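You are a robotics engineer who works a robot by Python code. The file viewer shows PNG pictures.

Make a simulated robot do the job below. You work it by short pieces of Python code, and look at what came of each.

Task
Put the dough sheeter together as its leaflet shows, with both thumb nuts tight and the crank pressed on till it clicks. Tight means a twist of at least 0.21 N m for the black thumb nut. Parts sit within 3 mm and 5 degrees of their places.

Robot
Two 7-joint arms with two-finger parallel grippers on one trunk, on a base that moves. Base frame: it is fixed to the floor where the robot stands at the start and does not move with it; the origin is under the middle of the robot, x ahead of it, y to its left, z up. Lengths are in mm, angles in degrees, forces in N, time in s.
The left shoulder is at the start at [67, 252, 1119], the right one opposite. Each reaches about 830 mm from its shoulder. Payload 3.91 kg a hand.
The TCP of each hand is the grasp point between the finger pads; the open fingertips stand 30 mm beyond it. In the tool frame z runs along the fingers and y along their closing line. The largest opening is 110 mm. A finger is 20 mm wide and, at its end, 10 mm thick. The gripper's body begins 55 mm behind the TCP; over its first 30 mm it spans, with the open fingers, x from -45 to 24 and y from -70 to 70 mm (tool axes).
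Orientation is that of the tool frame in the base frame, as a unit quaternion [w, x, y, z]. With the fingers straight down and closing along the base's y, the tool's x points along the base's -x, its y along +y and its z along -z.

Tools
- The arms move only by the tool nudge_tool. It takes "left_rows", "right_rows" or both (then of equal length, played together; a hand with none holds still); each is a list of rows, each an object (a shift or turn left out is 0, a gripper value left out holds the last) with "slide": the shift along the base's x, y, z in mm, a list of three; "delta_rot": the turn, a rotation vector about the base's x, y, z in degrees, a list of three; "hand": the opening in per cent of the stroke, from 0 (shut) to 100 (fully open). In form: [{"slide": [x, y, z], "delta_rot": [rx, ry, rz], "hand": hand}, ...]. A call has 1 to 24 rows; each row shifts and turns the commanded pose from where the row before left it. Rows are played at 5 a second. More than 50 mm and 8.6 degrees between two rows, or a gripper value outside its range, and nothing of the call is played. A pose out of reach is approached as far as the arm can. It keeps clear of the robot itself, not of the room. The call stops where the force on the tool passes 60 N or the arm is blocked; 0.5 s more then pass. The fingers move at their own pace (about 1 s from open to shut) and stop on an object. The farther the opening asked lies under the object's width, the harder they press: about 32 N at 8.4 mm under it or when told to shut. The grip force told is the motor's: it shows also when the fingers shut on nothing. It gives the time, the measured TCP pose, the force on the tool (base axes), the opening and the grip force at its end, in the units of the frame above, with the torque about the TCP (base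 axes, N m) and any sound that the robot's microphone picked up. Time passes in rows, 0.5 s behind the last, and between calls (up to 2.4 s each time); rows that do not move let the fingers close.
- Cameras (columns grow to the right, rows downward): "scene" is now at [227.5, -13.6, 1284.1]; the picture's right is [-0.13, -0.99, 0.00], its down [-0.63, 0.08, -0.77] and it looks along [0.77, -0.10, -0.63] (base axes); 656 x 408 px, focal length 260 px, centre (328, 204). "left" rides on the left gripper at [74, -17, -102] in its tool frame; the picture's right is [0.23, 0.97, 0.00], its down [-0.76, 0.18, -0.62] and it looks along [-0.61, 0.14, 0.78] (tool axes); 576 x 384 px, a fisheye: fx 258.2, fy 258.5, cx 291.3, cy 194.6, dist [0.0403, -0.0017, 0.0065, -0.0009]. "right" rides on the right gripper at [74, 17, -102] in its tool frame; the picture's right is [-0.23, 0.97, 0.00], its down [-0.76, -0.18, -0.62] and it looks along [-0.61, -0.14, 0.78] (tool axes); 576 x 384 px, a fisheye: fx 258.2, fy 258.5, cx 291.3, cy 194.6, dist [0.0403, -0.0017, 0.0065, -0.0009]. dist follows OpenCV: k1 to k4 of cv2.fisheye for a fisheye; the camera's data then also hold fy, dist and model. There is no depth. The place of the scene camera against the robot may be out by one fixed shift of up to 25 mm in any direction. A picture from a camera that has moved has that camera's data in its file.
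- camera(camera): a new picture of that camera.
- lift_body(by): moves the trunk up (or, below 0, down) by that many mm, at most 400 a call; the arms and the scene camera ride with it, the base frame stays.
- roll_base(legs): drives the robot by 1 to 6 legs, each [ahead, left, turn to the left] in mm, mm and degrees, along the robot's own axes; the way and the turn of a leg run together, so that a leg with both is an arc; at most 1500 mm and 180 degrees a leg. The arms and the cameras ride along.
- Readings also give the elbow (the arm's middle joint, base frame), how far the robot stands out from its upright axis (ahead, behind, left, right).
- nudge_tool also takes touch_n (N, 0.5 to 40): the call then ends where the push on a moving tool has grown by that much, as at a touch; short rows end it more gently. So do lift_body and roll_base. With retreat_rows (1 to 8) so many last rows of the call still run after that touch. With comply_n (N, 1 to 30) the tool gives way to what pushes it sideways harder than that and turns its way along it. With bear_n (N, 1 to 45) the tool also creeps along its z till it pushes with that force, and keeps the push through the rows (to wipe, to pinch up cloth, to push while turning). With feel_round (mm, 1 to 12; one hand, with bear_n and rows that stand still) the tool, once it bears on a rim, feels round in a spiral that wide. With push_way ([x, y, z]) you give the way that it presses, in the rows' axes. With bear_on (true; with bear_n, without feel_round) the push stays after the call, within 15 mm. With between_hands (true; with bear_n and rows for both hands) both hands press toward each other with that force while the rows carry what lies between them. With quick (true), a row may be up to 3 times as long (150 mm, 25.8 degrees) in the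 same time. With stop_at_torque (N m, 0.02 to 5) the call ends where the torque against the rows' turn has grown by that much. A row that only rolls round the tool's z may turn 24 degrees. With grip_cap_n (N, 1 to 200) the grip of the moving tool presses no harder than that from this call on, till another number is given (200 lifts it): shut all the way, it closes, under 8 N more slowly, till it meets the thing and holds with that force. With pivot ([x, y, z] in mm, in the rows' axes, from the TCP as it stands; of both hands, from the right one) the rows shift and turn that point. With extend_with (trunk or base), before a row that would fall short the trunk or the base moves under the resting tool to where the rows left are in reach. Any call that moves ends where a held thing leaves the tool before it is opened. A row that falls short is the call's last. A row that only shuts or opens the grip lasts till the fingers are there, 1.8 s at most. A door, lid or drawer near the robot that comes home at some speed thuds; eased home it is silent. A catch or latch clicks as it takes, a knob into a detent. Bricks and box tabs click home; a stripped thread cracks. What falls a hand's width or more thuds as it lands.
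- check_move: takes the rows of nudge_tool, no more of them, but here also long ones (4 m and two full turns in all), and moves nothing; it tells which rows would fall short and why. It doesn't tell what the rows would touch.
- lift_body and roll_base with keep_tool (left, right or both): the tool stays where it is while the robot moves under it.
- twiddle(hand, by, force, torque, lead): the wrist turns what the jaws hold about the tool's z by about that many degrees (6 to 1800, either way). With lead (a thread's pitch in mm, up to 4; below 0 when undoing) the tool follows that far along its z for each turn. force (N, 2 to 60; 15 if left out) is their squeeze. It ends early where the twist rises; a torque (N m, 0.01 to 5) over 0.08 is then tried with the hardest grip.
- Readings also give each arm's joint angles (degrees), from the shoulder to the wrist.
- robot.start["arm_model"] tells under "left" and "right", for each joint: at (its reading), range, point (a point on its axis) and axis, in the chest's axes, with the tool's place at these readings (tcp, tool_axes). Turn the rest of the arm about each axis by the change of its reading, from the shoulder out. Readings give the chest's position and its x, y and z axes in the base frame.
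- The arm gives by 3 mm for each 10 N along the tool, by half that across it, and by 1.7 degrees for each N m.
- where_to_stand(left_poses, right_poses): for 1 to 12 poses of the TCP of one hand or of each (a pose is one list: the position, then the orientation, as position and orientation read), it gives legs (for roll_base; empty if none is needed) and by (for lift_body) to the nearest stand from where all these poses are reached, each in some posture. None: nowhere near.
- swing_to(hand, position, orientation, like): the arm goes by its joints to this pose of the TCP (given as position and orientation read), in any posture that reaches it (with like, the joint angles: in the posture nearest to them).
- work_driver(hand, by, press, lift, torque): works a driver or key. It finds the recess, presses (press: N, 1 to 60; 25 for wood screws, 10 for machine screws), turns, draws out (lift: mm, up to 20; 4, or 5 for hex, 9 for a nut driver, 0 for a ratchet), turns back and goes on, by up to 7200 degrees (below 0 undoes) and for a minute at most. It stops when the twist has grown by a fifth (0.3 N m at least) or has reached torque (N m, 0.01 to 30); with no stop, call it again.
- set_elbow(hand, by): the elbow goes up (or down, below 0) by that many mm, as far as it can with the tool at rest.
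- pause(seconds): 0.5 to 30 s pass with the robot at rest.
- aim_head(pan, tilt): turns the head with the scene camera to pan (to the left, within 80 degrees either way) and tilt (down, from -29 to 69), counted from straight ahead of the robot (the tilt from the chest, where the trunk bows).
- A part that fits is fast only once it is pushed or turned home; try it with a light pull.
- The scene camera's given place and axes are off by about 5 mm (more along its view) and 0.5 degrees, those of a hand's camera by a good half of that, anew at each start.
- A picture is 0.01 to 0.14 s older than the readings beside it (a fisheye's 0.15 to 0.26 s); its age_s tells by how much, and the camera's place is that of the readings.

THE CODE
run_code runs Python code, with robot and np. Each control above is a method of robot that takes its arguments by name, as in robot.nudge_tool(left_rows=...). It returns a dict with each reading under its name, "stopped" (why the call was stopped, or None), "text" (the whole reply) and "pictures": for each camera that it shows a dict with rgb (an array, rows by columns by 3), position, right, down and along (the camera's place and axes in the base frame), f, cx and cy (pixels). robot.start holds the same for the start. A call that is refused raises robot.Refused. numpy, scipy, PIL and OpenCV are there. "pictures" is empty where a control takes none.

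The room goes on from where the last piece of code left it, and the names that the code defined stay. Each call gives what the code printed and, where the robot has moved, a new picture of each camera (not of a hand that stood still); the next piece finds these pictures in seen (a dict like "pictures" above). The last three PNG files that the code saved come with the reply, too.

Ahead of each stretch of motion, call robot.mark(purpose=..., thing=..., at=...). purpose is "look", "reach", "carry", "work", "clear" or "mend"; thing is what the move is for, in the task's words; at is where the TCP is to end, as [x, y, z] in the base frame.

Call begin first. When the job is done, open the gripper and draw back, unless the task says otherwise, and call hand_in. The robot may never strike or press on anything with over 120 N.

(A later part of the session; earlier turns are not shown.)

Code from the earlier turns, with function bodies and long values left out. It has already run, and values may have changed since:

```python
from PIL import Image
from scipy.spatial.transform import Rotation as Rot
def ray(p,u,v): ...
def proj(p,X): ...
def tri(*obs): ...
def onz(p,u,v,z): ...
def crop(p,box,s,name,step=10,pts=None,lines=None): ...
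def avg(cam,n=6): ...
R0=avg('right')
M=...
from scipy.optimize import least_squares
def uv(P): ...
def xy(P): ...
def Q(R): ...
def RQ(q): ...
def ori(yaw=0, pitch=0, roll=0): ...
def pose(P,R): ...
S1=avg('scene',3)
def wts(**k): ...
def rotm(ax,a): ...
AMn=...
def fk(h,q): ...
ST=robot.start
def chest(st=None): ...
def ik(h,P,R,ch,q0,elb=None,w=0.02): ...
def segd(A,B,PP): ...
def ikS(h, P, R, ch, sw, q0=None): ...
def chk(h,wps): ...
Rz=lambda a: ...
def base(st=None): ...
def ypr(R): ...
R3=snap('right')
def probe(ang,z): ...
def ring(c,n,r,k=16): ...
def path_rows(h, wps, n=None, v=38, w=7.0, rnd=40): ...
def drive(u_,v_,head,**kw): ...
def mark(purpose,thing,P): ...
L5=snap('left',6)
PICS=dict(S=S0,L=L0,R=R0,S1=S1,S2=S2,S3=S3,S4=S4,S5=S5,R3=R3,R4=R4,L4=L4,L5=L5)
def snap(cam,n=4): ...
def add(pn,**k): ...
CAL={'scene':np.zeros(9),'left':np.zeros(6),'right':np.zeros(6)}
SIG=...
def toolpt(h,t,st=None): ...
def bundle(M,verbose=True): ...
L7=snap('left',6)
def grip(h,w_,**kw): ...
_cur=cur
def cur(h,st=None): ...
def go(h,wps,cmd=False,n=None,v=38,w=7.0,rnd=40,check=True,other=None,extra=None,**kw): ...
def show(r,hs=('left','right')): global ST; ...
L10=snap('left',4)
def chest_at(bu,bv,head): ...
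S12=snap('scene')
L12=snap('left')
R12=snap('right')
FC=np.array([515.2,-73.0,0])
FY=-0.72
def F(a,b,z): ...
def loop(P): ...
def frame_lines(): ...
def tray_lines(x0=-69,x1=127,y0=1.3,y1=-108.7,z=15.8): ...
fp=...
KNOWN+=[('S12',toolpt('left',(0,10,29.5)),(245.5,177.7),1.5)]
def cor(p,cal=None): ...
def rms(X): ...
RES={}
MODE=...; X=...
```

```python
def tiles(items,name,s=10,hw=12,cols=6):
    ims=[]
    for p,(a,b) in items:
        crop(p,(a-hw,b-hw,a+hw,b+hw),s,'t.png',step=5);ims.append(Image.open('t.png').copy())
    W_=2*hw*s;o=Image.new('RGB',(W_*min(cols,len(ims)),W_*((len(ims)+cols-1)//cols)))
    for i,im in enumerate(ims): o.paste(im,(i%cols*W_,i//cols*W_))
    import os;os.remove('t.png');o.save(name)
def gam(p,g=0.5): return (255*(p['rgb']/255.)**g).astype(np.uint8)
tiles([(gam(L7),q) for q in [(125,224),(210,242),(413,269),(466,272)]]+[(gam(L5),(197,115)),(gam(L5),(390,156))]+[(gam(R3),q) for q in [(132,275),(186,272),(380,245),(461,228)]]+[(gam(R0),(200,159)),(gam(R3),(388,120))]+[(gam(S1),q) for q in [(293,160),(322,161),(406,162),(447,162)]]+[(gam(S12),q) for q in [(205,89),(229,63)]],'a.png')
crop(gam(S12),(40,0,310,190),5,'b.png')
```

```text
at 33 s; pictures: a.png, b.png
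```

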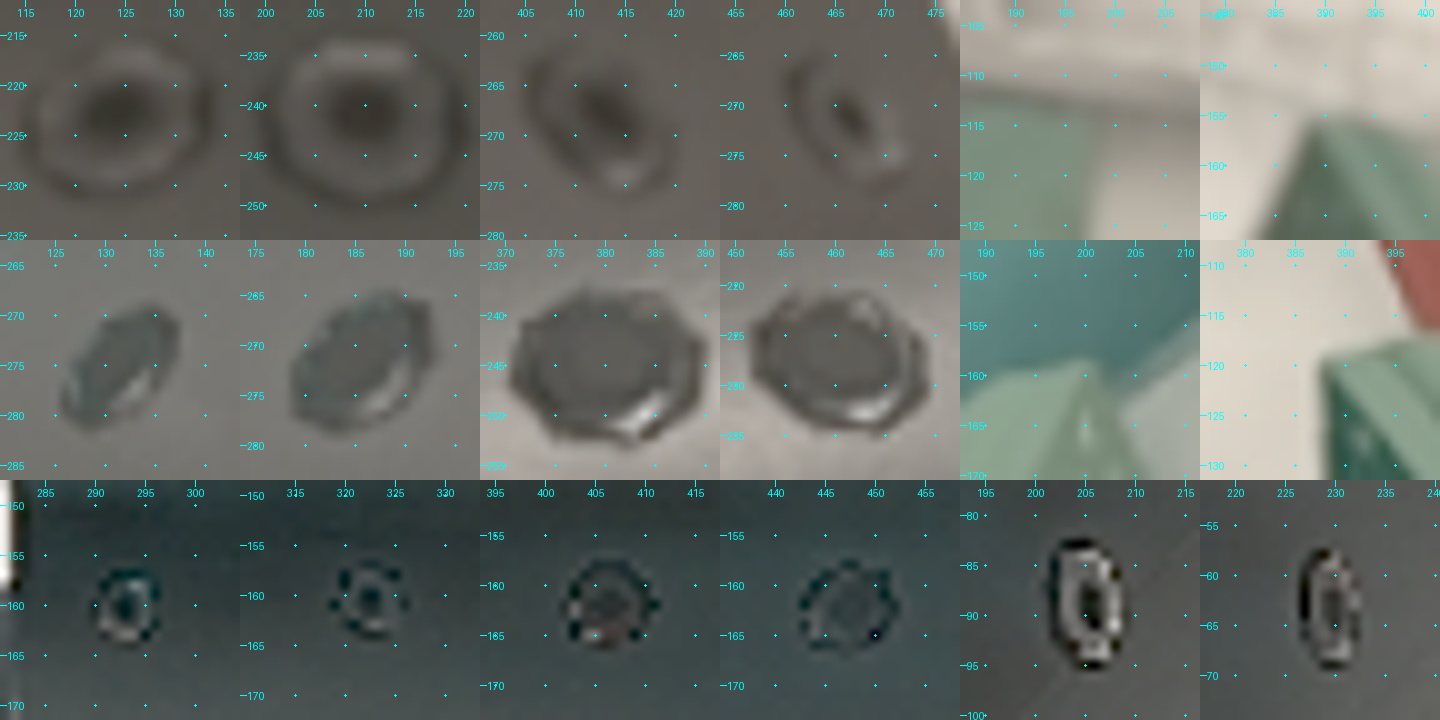

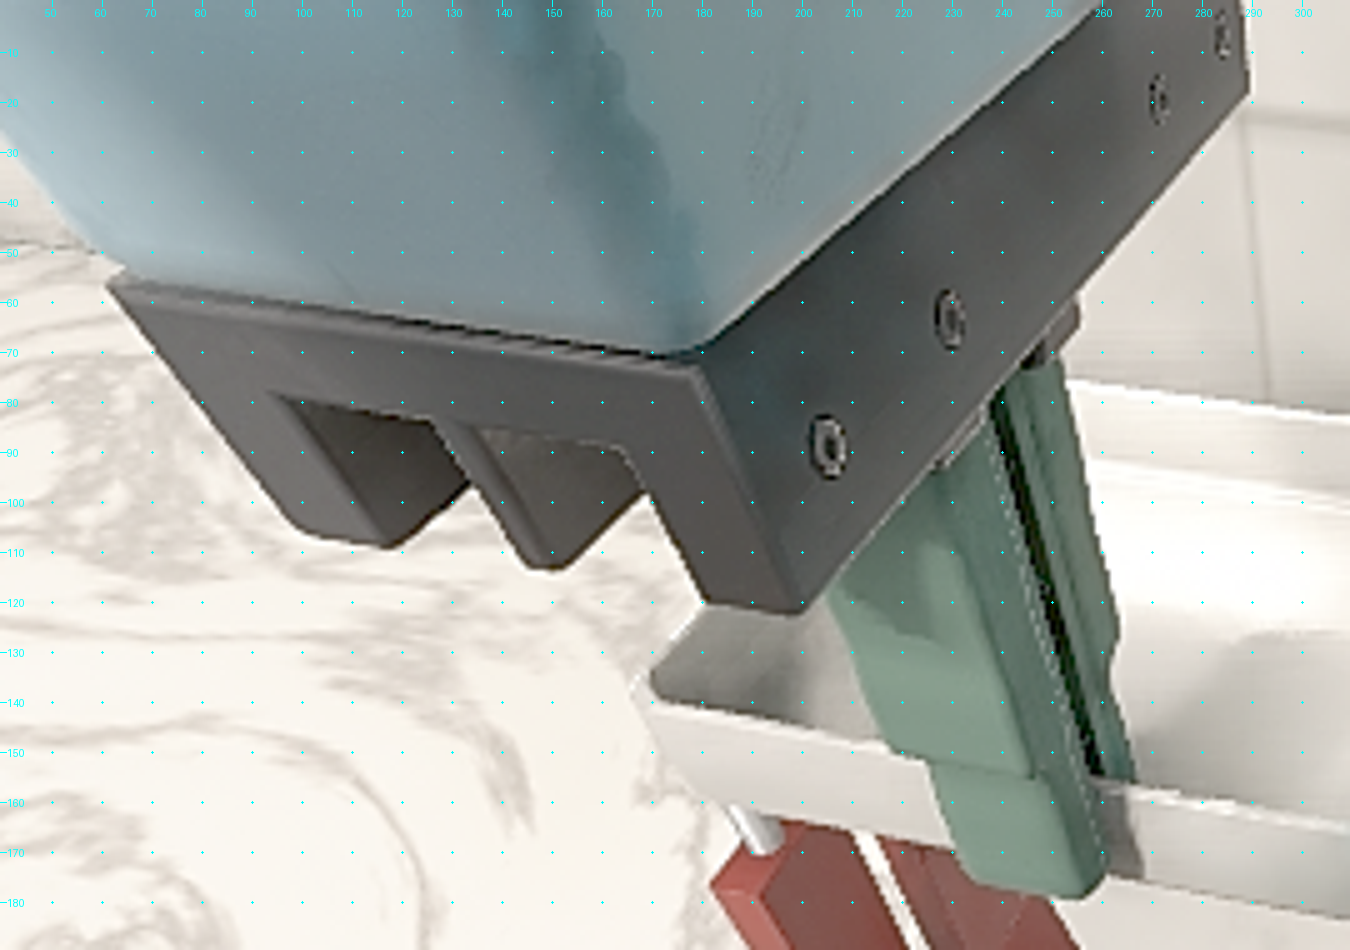

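```python
PICS.update(L7=L7,L10=L10)
for n_,p in PICS.items(): p['stand']=0 if n_ in('S','L','R','S1','S2','S3','R3') else (2 if n_ in('S12','R12') else 1)
S1['st']=robot.start
# (picture, hand, kind, sign, pixel)
TOOL=[('L7','left','o',-1,(124.3,222.8)),('L7','left','i',-1,(210,241)),('L7','left','i',1,(412.8,268.2)),('L7','left','o',1,(466.3,271.2)),
('R12','right','o',-1,(131.3,274.6)),('R12','right','i',-1,(185.3,271.2)),('R12','right','i',1,(380,244.3)),('R12','right','o',1,(460.2,227)),
('S1','left','o',1,(293,160.3)),('S1','left','i',1,(322.4,160.3)),('S1','left','i',-1,(406.3,162)),('S1','left','o',-1,(447.3,162.2)),
('S12','left','o',1,(205.5,89.2)),('S12','left','i',1,(229.7,63.3)),('S12','left','i',-1,(271.5,19.3)),('S12','left','o',-1,(284.3,6.3)),
('L7','left',110.3,-1,(198.7,113.8)),('L7','left',110.3,1,(388.6,155.3)),('L7','left',36.4,-1,(263.5,126.3)),('L7','left',36.4,1,(331,141)),('L7','left',20.5,-1,(277.7,129)),('L7','left',20.5,1,(317.3,137.8)),
('R12','right',110.2,-1,(201.5,158.3)),('R12','right',110.2,1,(387.5,119))]
MODE='world';CAL={k:v.copy() for k,v in RES['world'][0].items()}
CAL.update(f=np.zeros(3),geo=np.zeros(8),st0=np.zeros(3),st1=np.zeros(3))
GEO0=np.array([24,-69,28,50,0,9,29.5,0]);
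SIG.update(f=np.ones(3)*0.3,geo=np.array([1.5,4,4,4,0.3,1.5,1,0.7]),st0=np.array([1.5,1.5,.15]),st1=np.array([1.5,1.5,.15]))
def cor(p,cal=None):
    cal=cal or CAL;c=cal[p['cam']]
    Rm=np.stack([p['right'],p['down'],p['along']],1)
    U,_,Vt=np.linalg.svd(Rm);Rm=U@Vt
    q=dict(p);pos=np.array(p['position'])+Rm@c[:3]
    if len(c)>6:
        Rh=rotm((0,0,1),np.radians(p.get('hd',0)))
        pos=pos+(Rh if MODE=='head' else np.eye(3))@c[6:9]
    R2=Rm@Rot.from_rotvec(np.radians(c[3:6])).as_matrix()
    k='st%d'%p.get('stand',99)
    if k in cal:
        Rs=rotm((0,0,1),np.radians(cal[k][2]));o=np.array([150.,0,0]);pos=o+Rs@(pos-o)+[cal[k][0],cal[k][1],0];R2=Rs@R2
    s=1+cal['f'][['scene','left','right'].index(p['cam'])]/100
    q['f']=p['f']*s
    if 'fy' in p: q['fy']=p['fy']*s
    q['position']=pos;q['right'],q['down'],q['along']=R2.T
    return q
def bundle(M,verbose=True):
    names=[k for k in M if len(M[k])>1];X0=np.array([tri(*[(cor(PICS[c]),*uv_) for c,uv_ in M[k].items()])[0] for k in names])
    sl={};n0=0
    for c in CAL: sl[c]=slice(n0,n0+len(CAL[c]));n0+=len(CAL[c])
    obs={pn:([i for i,k in enumerate(names) if pn in M[k]]) for pn in PICS}
    obs={pn:(idx,np.array([M[names[i]][pn] for i in idx])) for pn,idx in obs.items() if idx}
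    nost={pn:{**p,'stand':99} for pn,p in PICS.items()}
    tp={(pn,h):(_cur(h,PICS[pn]['st'])[0],_cur(h,PICS[pn]['st'])[1].as_matrix()) for pn,h,*_ in TOOL}
    def f(x):
        cal={c:x[s] for c,s in sl.items()};X=x[n0:].reshape(-1,3)
        r=[cal[c]/SIG[c] for c in cal]
        for pn,(idx,o) in obs.items(): r.append(((proj(cor(PICS[pn],cal),X[idx])-o)/0.45).ravel())
        cc={pn:cor(nost[pn],cal) for pn in set(t[0] for t in TOOL+KNOWN)}
        g=GEO0+cal['geo']
        for pn,h,kind,sg,o in TOOL:
            t=(g[0],g[4]+sg*g[2 if kind=='i' else 3],g[1]) if kind in('i','o') else (g[5],sg*(kind/2+g[7]),g[6])
            p_,R_=tp[pn,h];r.append((proj(cc[pn],p_+R_@np.array(t))[0]-o)/0.5)
        for pn,P,o,sg in KNOWN: r.append((proj(cc[pn],P)[0]-o)/sg)
        return np.concatenate(r)
    s=least_squares(f,np.concatenate([np.concatenate([CAL[c] for c in sl]),X0.ravel()]),loss='soft_l1',f_scale=1.5,x_scale='jac',max_nfev=25)
    sd=np.sqrt(np.diag(np.linalg.inv(s.jac.T@s.jac)))
    for c in sl: CAL[c]=s.x[sl[c]]; print(c,CAL[c].round(2),'+-',sd[sl[c]].round(2))
    X=dict(zip(names,s.x[n0:].reshape(-1,3)))
    print('cost',round(s.cost,1),'tool',s.fun[-2*len(KNOWN+TOOL):].round(1))
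    if verbose:
        for i,k in enumerate(X): print(k,uv(X[k]),sd[n0+3*i:n0+3+3*i].round(1))
    return X
KNOWN=[k for k in KNOWN if k[0] not in('S1','S12')]
for MODE in ('head','world'):
    print(MODE);X=bundle(M,False);r_=rms(X);print(r_,uv(X['studL_top']),uv(X['studR_top']),uv(X['seam']));RES[MODE]=({k:v.copy() for k,v in CAL.items()},X)
```

```text
head
scene [ 5.04 -1.53  9.23  0.04  0.46 -0.56  7.27 -2.98 -7.31] +- [0.96 1.01 0.67 0.04 0.04 0.04 0.52 0.95 1.32]
left [-3.1   4.66  5.84  0.05  0.27  0.18] +- [0.18 0.5  0.72 0.06 0.05 0.05]
right [-1.88 -0.09  0.53  0.03 -0.22  0.13] +- [0.22 0.5  0.7  0.05 0.06 0.04]
f [-0.02 -0.73 -0.34] +- [0.14 0.16 0.14]
geo [-1.68  4.   -2.61 -3.79 -0.32 -0.23 -0.01  1.07] +- [0.22 0.75 0.15 0.25 0.14 0.34 0.75 0.19]
st0 [ 0.48  3.28 -0.12] +- [0.28 0.39 0.05]
st1 [ 1.64  3.75 -0.1 ] +- [0.23 0.41 0.05]
cost 185.4 tool [-0.9  0.7  0.3  0.5  0.3 -1.4 -1.5 -1.1  0.3  0.7 -0.2  0.4 -0.2  0.1
 -0.2 -0.8 -0.9  0.3 -1.2  1.1 -0.8 -0.3 -0.9  0.3 -0.6 -0.   0.   0.1
  0.7 -0.7  0.2 -1.2 -0.7  2.  -1.6 -0.6  0.6  0.1  0.1 -0.5  0.6  0.3
  0.7 -0.2 -0.2  0.4  0.5 -1.   0.4  0.4 -0.5  0.6 -0.2  0.4  0.2  0.1]
{'S': 0.43, 'L': 0.75, 'R': 0.65, 'S2': 0.39, 'S4': 0.37, 'S5': 0.41, 'R3': 0.66, 'R4': 0.34, 'L4': 0.61, 'L5': 0.76, 'S6': 0.41, 'L6': 0.39, 'R6': 1.59, 'S12': 0.43, 'R12': 0.49} [ 494.1   47.7 1072.1] [ 542.5 -186.5 1072.5] [1028.9  114.5  850.5]
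world
scene [  4.64  -4.43   6.66   0.05   0.52  -0.53   6.83  -2.72 -10.47] +- [0.73 0.92 0.68 0.04 0.04 0.04 0.47 0.71 1.29]
left [-2.79  3.72  4.82 -0.04  0.2   0.23] +- [0.18 0.51 0.7  0.06 0.05 0.05]
right [-2.28 -0.99 -0.54  0.   -0.12  0.16] +- [0.23 0.51 0.69 0.05 0.06 0.04]
f [ 0.22 -0.48 -0.08] +- [0.14 0.15 0.14]
geo [-0.6   4.   -2.52 -3.6  -0.33  0.64  0.2   1.13] +- [0.26 0.77 0.15 0.26 0.14 0.33 0.77 0.19]
st0 [ 0.79  1.09 -0.02] +- [0.32 0.41 0.05]
st1 [ 0.99  0.87 -0.02] +- [0.28 0.43 0.05]
cost 184.0 tool [-1.1  0.8  0.2  0.4  0.3 -1.7 -1.1 -1.4  0.   1.1  0.1  0.5  0.1 -0.2
 -0.1 -1.1 -0.4  0.6 -0.7  1.4 -0.7 -0.  -1.   0.6 -0.3 -0.5  0.  -0.2
  0.2 -0.8 -0.4 -1.3 -0.5  2.2 -1.5 -0.9  0.5  0.1  0.2 -0.6  0.6  0.3
  0.9 -0.3 -0.4  0.7  0.1 -0.6  0.2  0.6 -0.5  0.7 -0.3  0.7  0.1  0.2]
{'S': 0.42, 'L': 0.78, 'R': 0.72, 'S2': 0.43, 'S4': 0.43, 'S5': 0.43, 'R3': 0.63, 'R4': 0.35, 'L4': 0.6, 'L5': 0.78, 'S6': 0.42, 'L6': 0.51, 'R6': 1.63, 'S12': 0.37, 'R12': 0.44} [ 492.7   45.8 1073.1] [ 541.1 -187.2 1073.7] [1026.5  112.4  851.2]
at 33 s; pictures: none, as the robot has not moved
```

```python
posts=[k for k in X if k.startswith('post')]
for k in posts+['ribLB','ribLF','ribRB','ribRF','pinL_top','pinR_top','baseFR','baseFL','baseBR','brassL','brassR','blackL','nutL','nutR','rol1L','rol1R','rol2L','holeL','holeR']: print(k,uv(X[k]))
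FC=np.array([517.1,-70.7,0])
def intool(h,P,st=None):
    p,R=_cur(h,st);return R.inv().apply(np.array(P)-p).round(1)
for a,b in (((425.8,98.8),(466.3,136)),((424.3,188),(473.3,57.7))):
    t_=tri((cor(S12),*a),(cor(R12),*b));print(intool('left',t_[0]),t_[1])
print(intool('left',onz(cor(R12),556.5,125,1115.5)),intool('left',onz(cor(S12),174,127.5,1115.5)))
crop(cor(S12),(150,60,450,360),4.5,'a.png',lines=frame_lines()+tray_lines(-68.5,127.5,1.3,-108.7,15.3))
crop(cor(R12),(366,0,576,145),6.5,'b.png',lines=frame_lines()+tray_lines(-68.5,127.5,1.3,-108.7,15.3))
```

```text
postLB_fl [ 528.3   50.  1049.1]
postLB_br [ 557.6   38.9 1048.6]
postRF_fl [ 475.3 -181.6 1049. ]
postRF_br [ 505.2 -192.2 1048.5]
postLB_bl [ 557.7   50.  1049.5]
postLB_fr [ 528.5   39.1 1048.7]
postLF_fl [ 479.    51.3 1048.2]
postLF_fr [ 478.8   39.9 1048.1]
postRF_fr [ 475.7 -191.9 1048.5]
postRF_bl [ 505.7 -180.5 1048.1]
postRB_fl [ 525.7 -180.9 1048.4]
postRB_fr [ 524.6 -191.8 1049.1]
postRB_bl [ 554.5 -181.3 1049.4]
postLF_br [ 509.1   40.  1047.1]
postRB_br [ 554.7 -192.5 1049.2]
ribLB [576.3  -1.4 867.7]
ribLF [460.1   0.4 866.2]
ribRB [ 575.3 -141.6  866.8]
ribRF [ 457.2 -140.   869.2]
pinL_top [423.5  46.5 988.3]
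pinR_top [ 420.4 -185.4  989.5]
baseFR [ 396.4 -213.6  860.3]
baseFL [400.   74.7 862.9]
baseBR [ 594.2 -216.7  862. ]
brassL [738.4  33.2 882. ]
brassR [ 437.9 -322.9  882.1]
blackL [841.4  44.6 873.7]
nutL [ 570.3 -393.7  869. ]
nutR [ 564.7 -525.9  869. ]
rol1L [ 703.7 -485.8  884. ]
rol1R [ 627.4 -760.   881.5]
rol2L [ 780.8 -508.4  882.7]
holeL [ 451.8 -401.1  861.7]
holeR [ 448.2 -633.2  862.7]
[ 128.3 -105.4   13. ] [1.0, 1.0]
[128.5   3.3  13.1] [0.8, 0.8]
[ -72.3 -108.4   15.6] [-70.1 -14.8  15.3]
at 33 s; pictures: a.png, b.png
```

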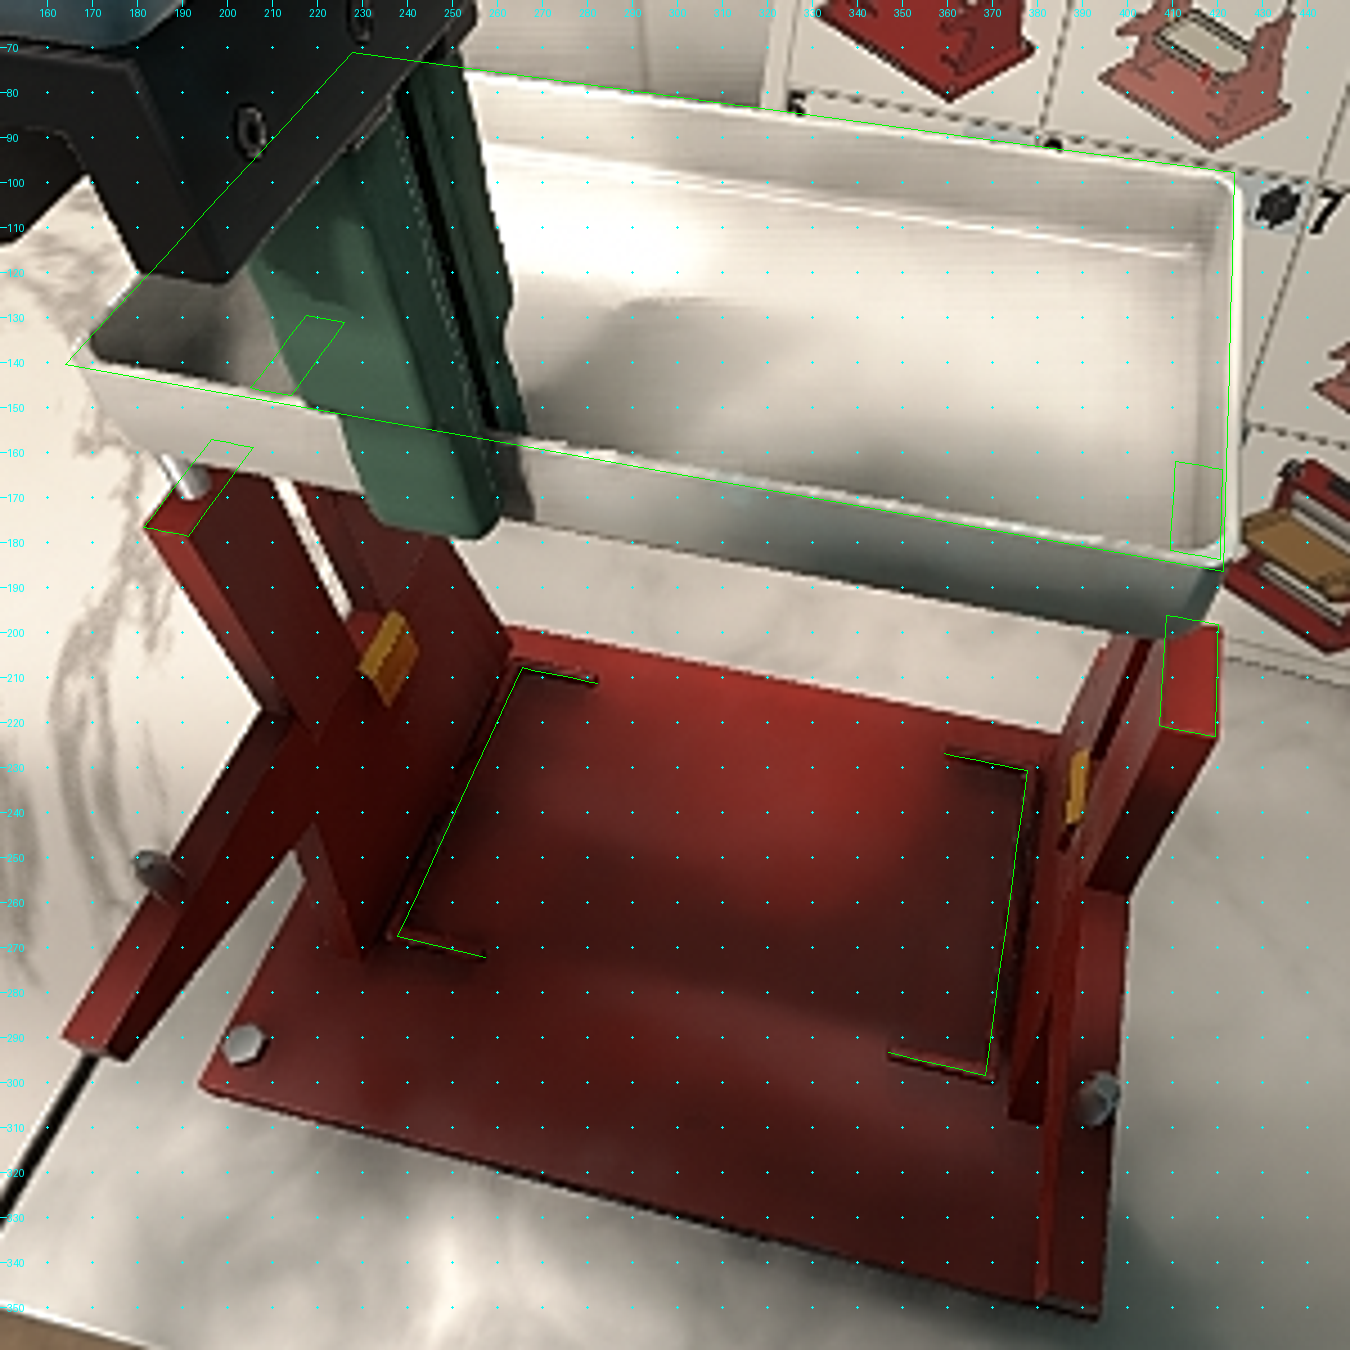

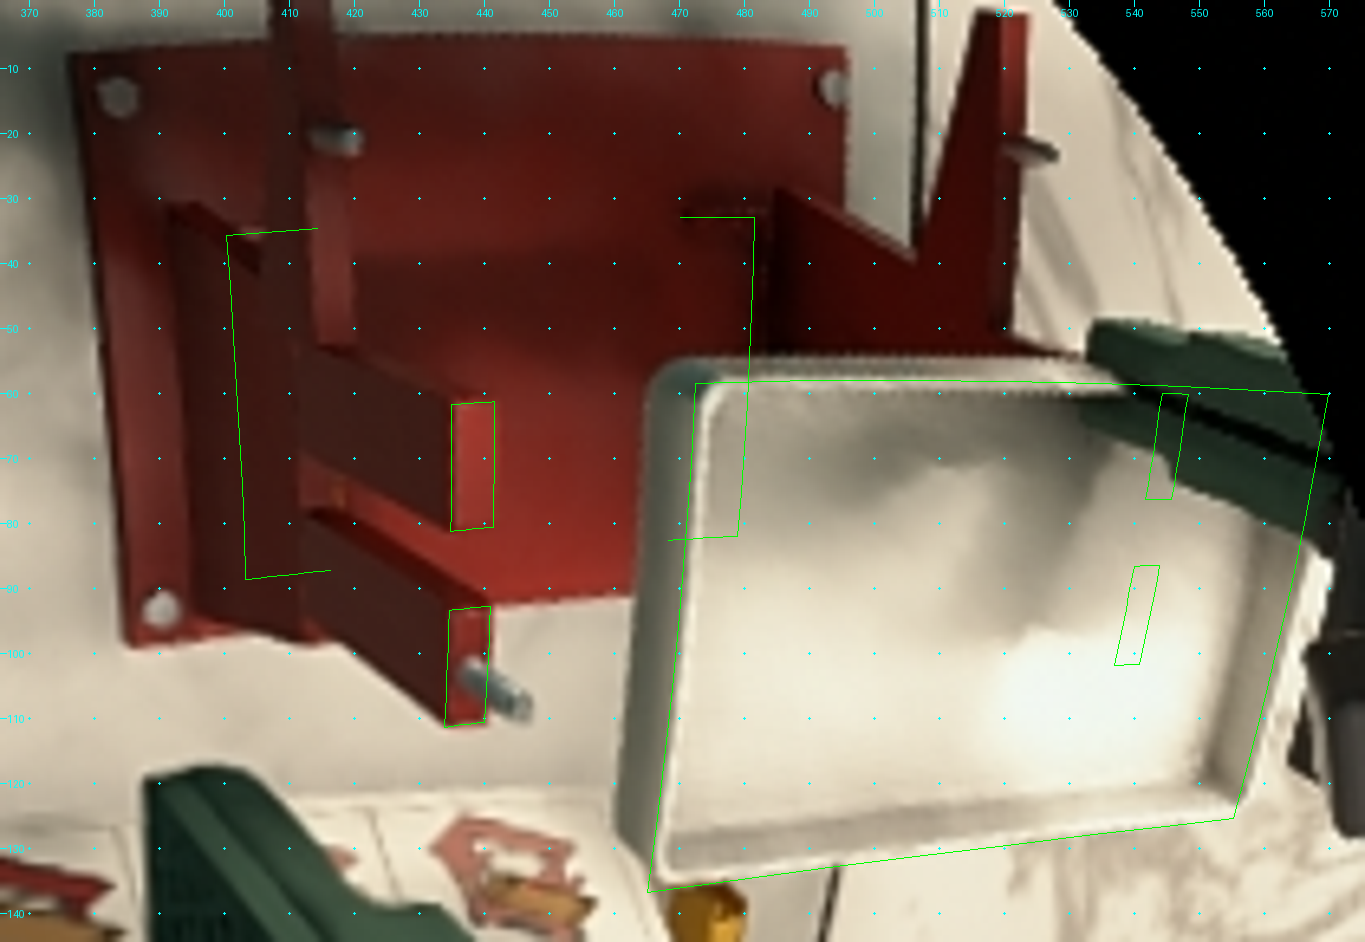

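```python
mark('carry','tray',(464.5,-40.8,897))
go('left',[((464.5,-40.8,1105),ori(89.3)),((464.5,-40.8,912),None)],v=28,rnd=10)
S13=snap('scene');R13=snap('right');L13=snap('left')
TL_=lambda:tray_lines(-70.5,129,2,-107.5,14.5)+tray_lines(-70.5,129,2,-107.5,36.5)
crop(cor(S13),(210,170,410,330),6.5,'a.png',lines=frame_lines()+TL_())
crop(cor(S13),(210,170,410,330),6.5,'b.png')
crop(cor(L13),(100,0,400,230),4,'c.png',lines=frame_lines()+TL_())
```

```text
t 36.0 stopped: None base [ 112.4 -144.2    0.3] trunk 126.0
  left [466.2 -42.2 915.6] ypr [89.3  0.8 -0.4] F [-0.1  0.  -2.8] T [0.11 0.1  0.04] w 2.6 g 32.1 q [ 129   32 -105  130  -90   77    6] elb [ 467.  263. 1172.]
  !! the left forearm leant on something, up to 47 N
  !! hardest press of base, trunk or arm so far: 45 N
at 36 s; hardest press of base, trunk or arm so far: 45 N; pictures: scene, right, left, a.png, b.png, c.png
```

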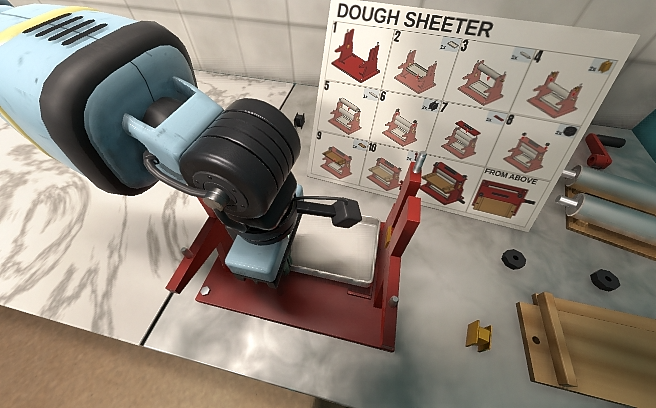

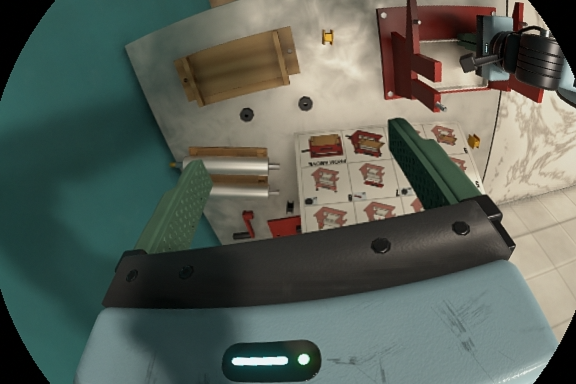

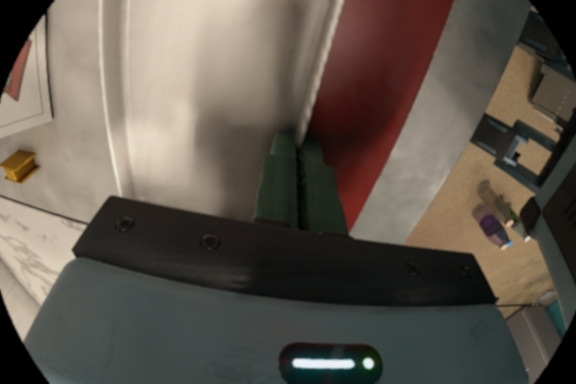

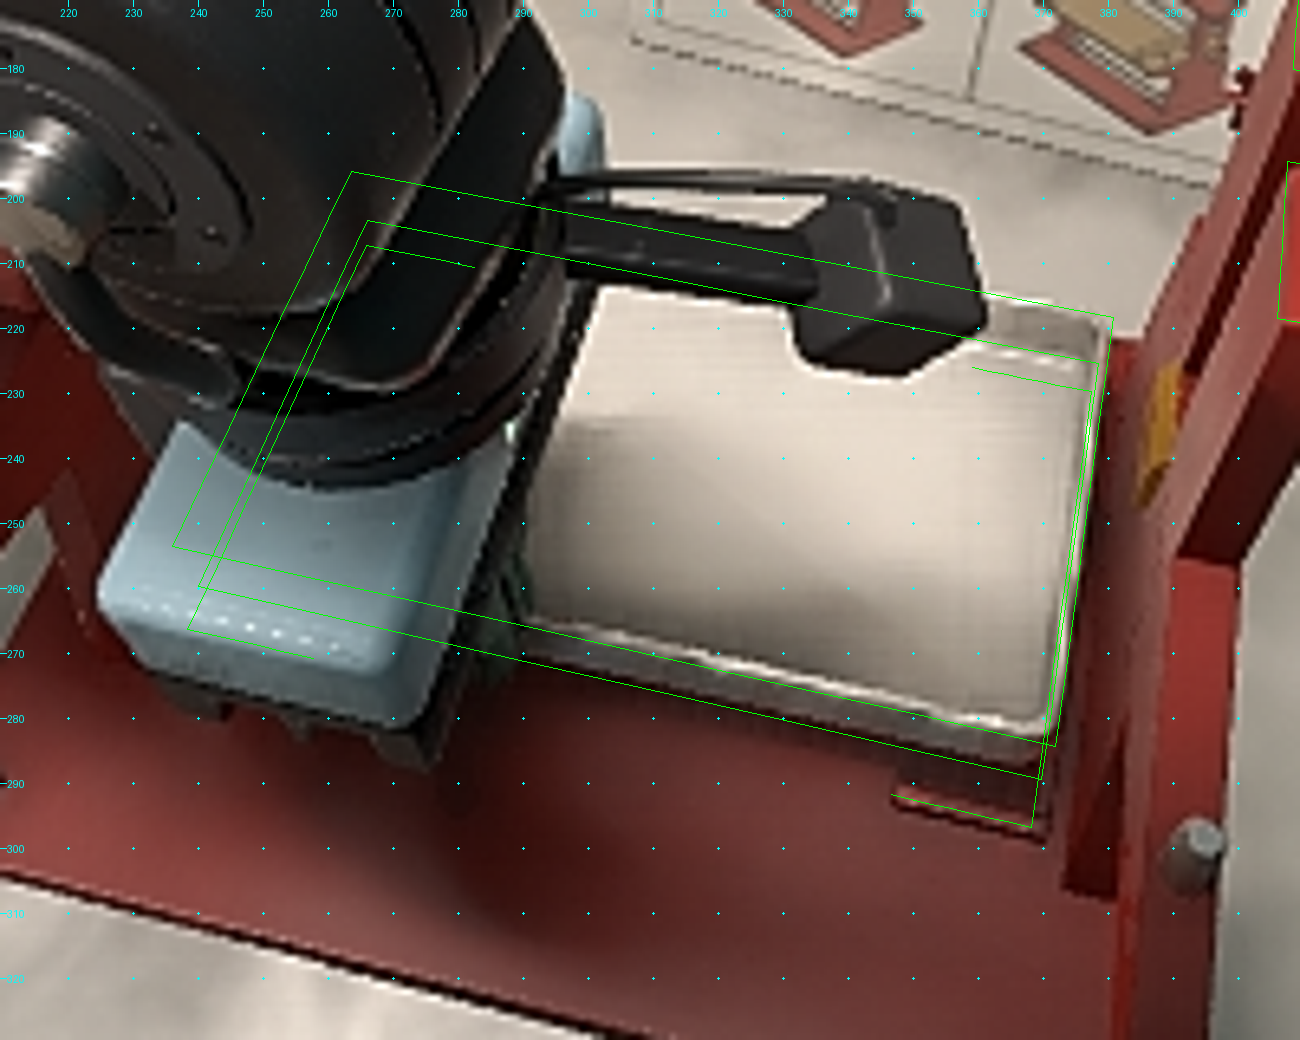

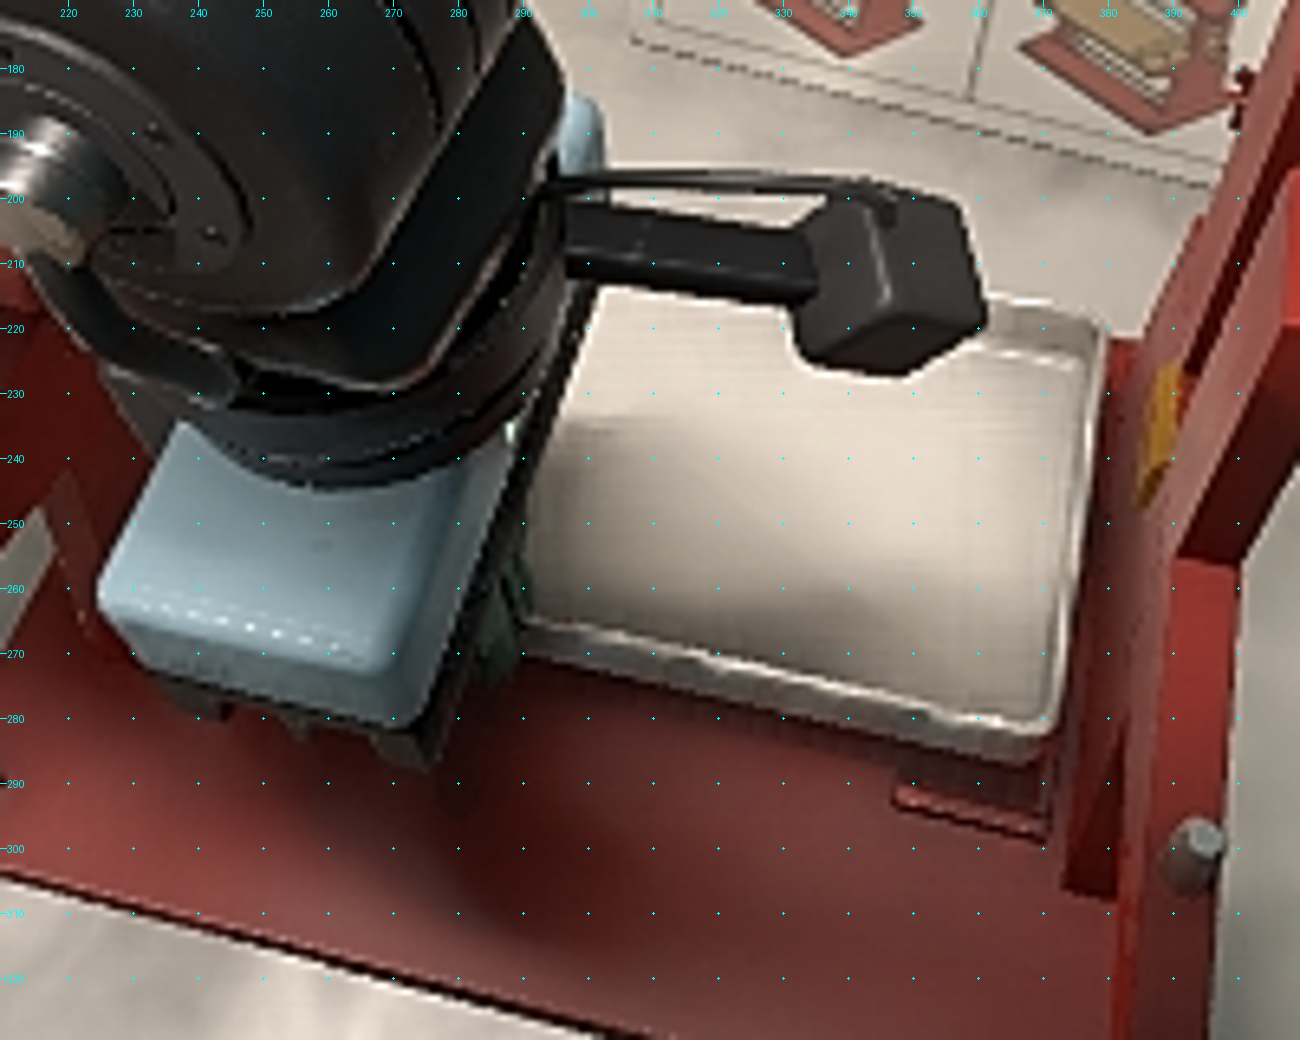

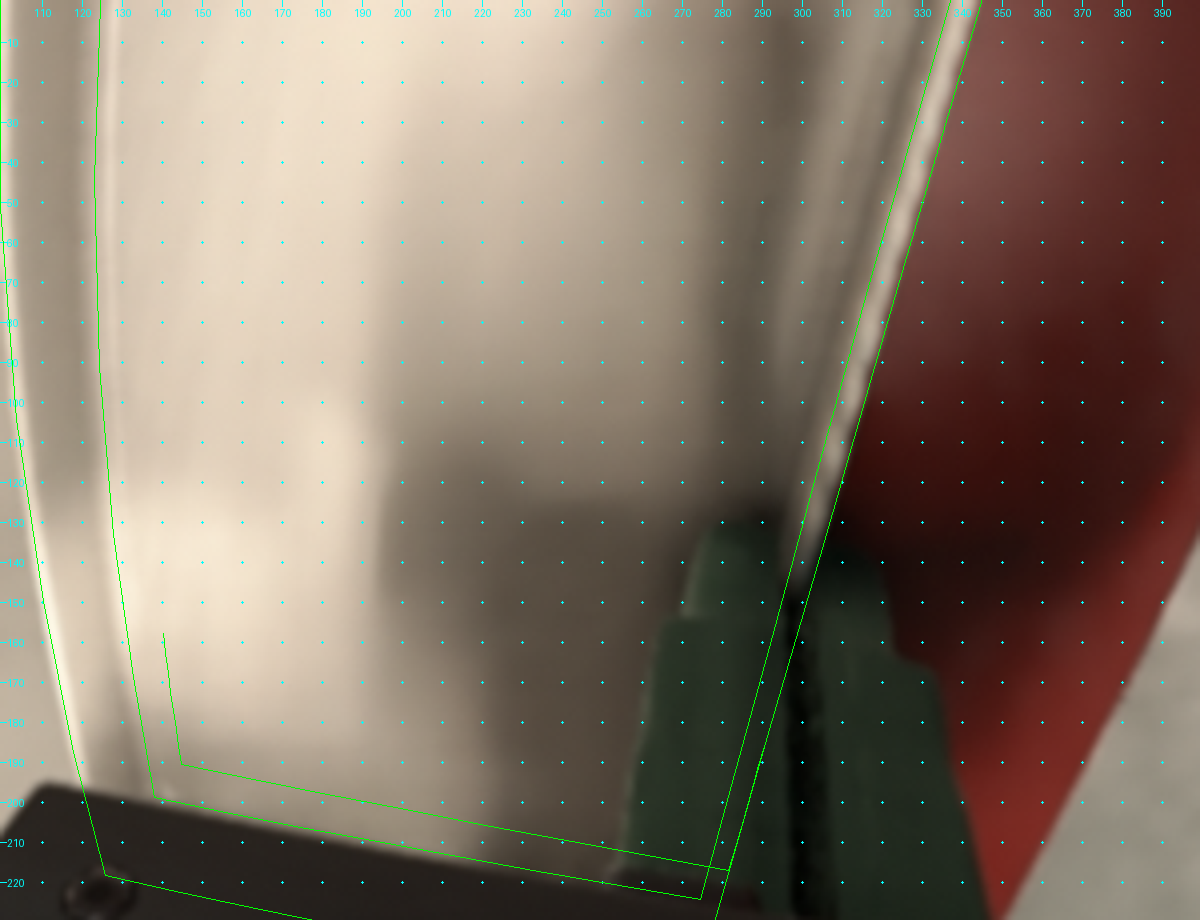

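```python
mark('mend','tray',(464.5,-40.8,912))
show(robot.set_elbow(hand='left',by=135),('left',))
crop(gam(L13,0.7),(430,0,576,330),4,'a.png')
crop(gam(L12,0.7),(370,0,530,260),5,'b.png')
for q in ((480,211),(482,185)): print(uv(onz(cor(L13),*q,0)))
print(uv(onz(cor(L12),457,183,0)),uv(onz(cor(L13),506,246,150)),uv(onz(cor(L13),527,238,200)))
```

```text
t 37.5 stopped: None base [ 112.5 -144.2    0.3] trunk 126.0
  left [465.1 -38.4 910.1] ypr [89.4 -0.   0. ] F [ 0.2  0.7 -1.9] T [ 0.04  0.11 -0.06] w 2.6 g 31.5 q [ 155   19 -133  130  -76   48    2] elb [ 444.  193. 1300.]
  !! the left forearm leant on something, up to 49 N
  !! hardest press of base, trunk or arm so far: 49 N
[-870.3  534.1    0. ]
[-736.4  357.9    0. ]
[-814.6  513.5    0. ] [-1172.1   663.9   150. ] [-1231.1   526.3   200. ]
at 37 s; hardest press of base, trunk or arm so far: 49 N; pictures: scene, left, a.png, b.png
```

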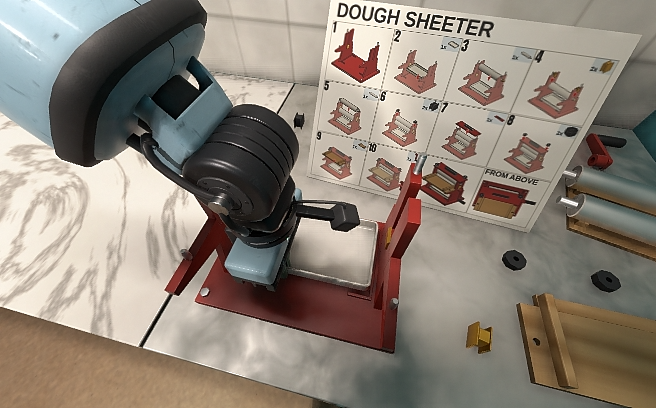

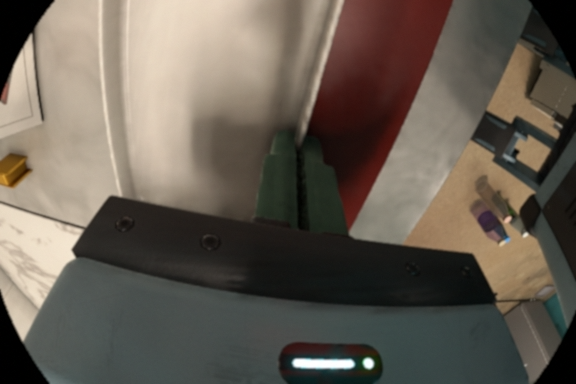

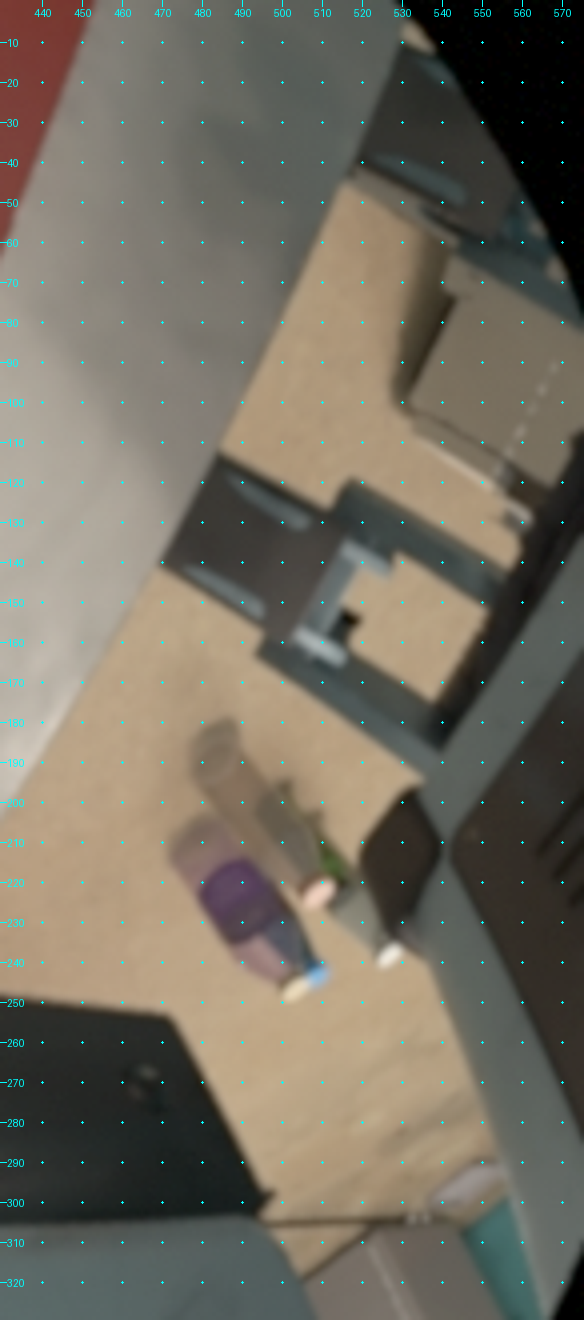

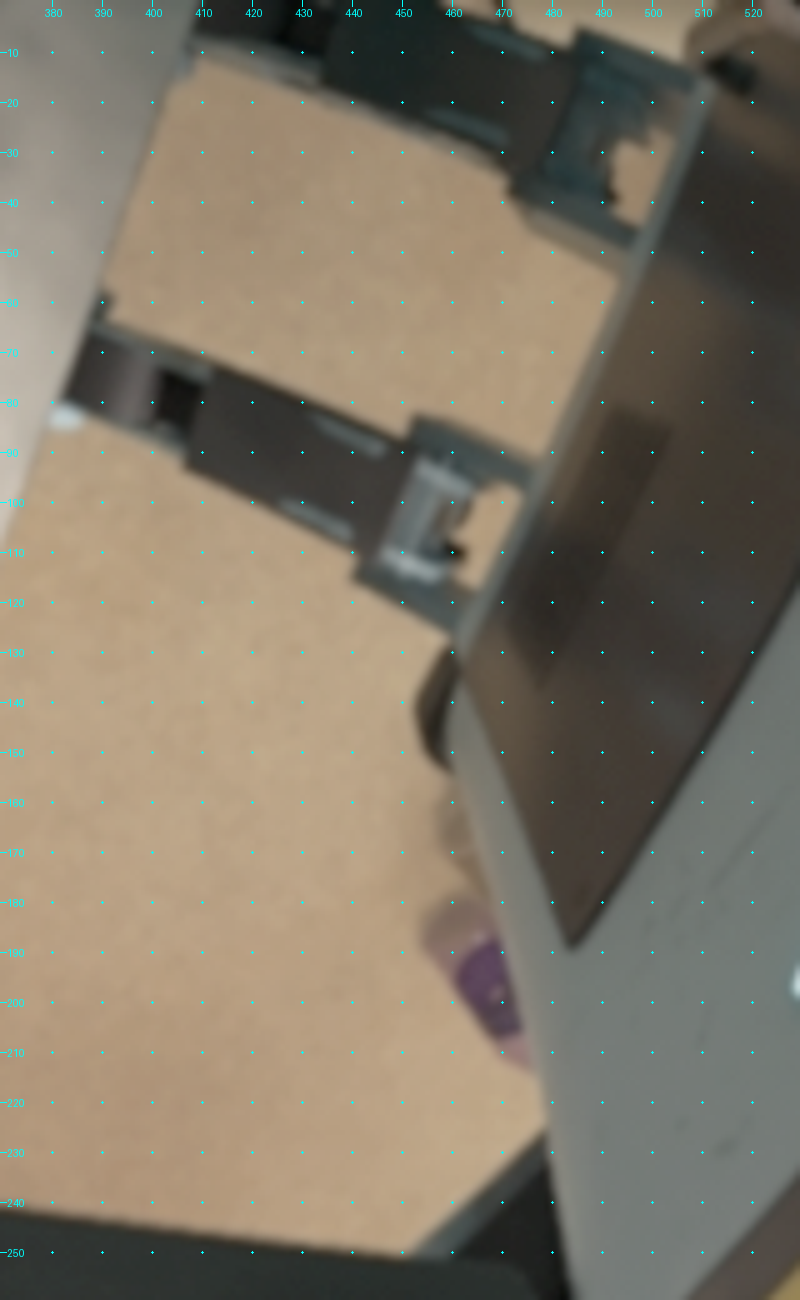

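```python
def boxpts(a0,a1,b0,b1,z0,z1,d=6):
    g=np.meshgrid(*[np.linspace(a,b,max(2,int(abs(b-a)/d)+1)) for a,b in ((a0,a1),(b0,b1),(z0,z1))]);return np.array([uv(F(*p)) for p in np.stack([x.ravel() for x in g],1)])
FRAME=np.concatenate([boxpts(-40,40,s*110,s*122,960,1048) for s in (1,-1)]+[boxpts(-135,60,s*110,s*122,950,985) for s in (1,-1)]+[boxpts(-s*21,-s*29,s*112,s*120,1048,1074) for s in (1,-1)])
LEAF=np.array([(1-b)*((1-a)*uv(X['leafBL'])+a*uv(X['leafBR']))+b*((1-a)*uv(X['leafTL'])+a*uv(X['leafTR'])) for a in np.linspace(0,1,70) for b in np.linspace(0,1,50)])
def armclear(E,W,Sh=None):
    E,W=uv(E),uv(W);d=(E-W)/np.linalg.norm(E-W);out={}
    for n_,PP in (('frame',FRAME),('leaf',LEAF)):
        t=(PP-W)@d;rr=np.linalg.norm(PP-W-t[:,None]*d,axis=1)
        cyl=lambda a,b,r:np.where((t>a)&(t<b),rr-r,np.hypot(np.maximum(np.maximum(a-t,t-b),0),np.maximum(rr-r,0))).min()
        out[n_]=round(min(cyl(62,200,62),cyl(200,309,48),np.linalg.norm(PP-W,axis=1).min()-52,np.linalg.norm(PP-E,axis=1).min()-78))
    out['wall']=round(min(E[1]-78,W[1]-52,(W+d*200)[1]-62,(W+d*62)[1]-62)+756)
    return out
def clr(h):
    cp,cR=chest();pts=fk(h,ST[h+'_joint angles'])[2]@cR.T+cp;return armclear(pts[3],pts[5])
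def swivel(h):
    cp,cR=chest();pts=fk(h,ST[h+'_joint angles'])[2]@cR.T+cp;Sh,E,W=pts[1],pts[3],pts[5];n=(W-Sh)/np.linalg.norm(W-Sh)
    up=np.array([0,0,1.])-n*n[2];up/=np.linalg.norm(up);out=np.cross(up,n)*(1 if h=='left' else -1);return round(np.degrees(np.arctan2((E-Sh)@out,(E-Sh)@up)))
def plan(h,P,R,b=None,sws=(30,45,60,80,100)):
    ch=chest() if b is None else chest_at(*b)
    for sw in sws:
        q,d,E,W=ikS(h,xy(P),R,ch,sw)
        if q is None: print(h,P,'too far',round(d));return
        bad=[i+1 for i in range(7) if not AMn[h]['rng'][i,0]<=q[i]<=AMn[h]['rng'][i,1]]
        print(h,P,'sw',sw,q.round().astype(int),'d',round(d),'E',uv(E).round(),armclear(E,W),'LIMIT %s'%bad if bad else '')
print(clr('left'),swivel('left'));plan('left',(464.5,-40.8,896),ori(89.3),sws=(swivel('left'),60))
mark('carry','tray',(464.5,-40.8,897))
go('left',[((464.5,-40.8,906),ori(89.3)),((464.5,-40.8,894),None)],v=3,rnd=1,touch_n=3)
S14=snap('scene');print(clr('left'))
crop(cor(S14),(270,190,400,320),9,'a.png')
```

```text
{'frame': 25, 'leaf': 254, 'wall': 665} 46
left (464.5, -40.8, 896) sw 46 [ 153   18 -133  130  -79   47    4] d 326 E [ 452.  188. 1292.] {'frame': 12, 'leaf': 247, 'wall': 663} 
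left (464.5, -40.8, 896) sw 60 [ 143   25 -123  130  -85   60    6] d 326 E [ 465.  227. 1239.] {'frame': -5, 'leaf': 247, 'wall': 663} 
t 39.4 stopped: stopped in row 7 (left hand): the force on the tool changed by as much as was asked; the commanded pose now lies on the row's line, as far along as the tool got base [ 112.5 -144.2    0.3] trunk 126.0
  left [464.1 -41.6 898.6] ypr [89.4  0.1  0.1] F [-0.2 -0.2 -1.1] T [0.07 0.05 0.01] w 2.6 g 32.3 q [ 146   23 -126  130  -83   56    6] elb [ 459.  215. 1260.]
  !! hardest press of base, trunk or arm so far: 49 N
  !! stopped in row 7 (left hand): the force on the tool changed by as much as was asked; the commanded pose now lies on the row's line, as far along as the tool got
{'frame': 3, 'leaf': 250, 'wall': 662}
at 39 s; hardest press of base, trunk or arm so far: 49 N; pictures: scene, left, a.png
```

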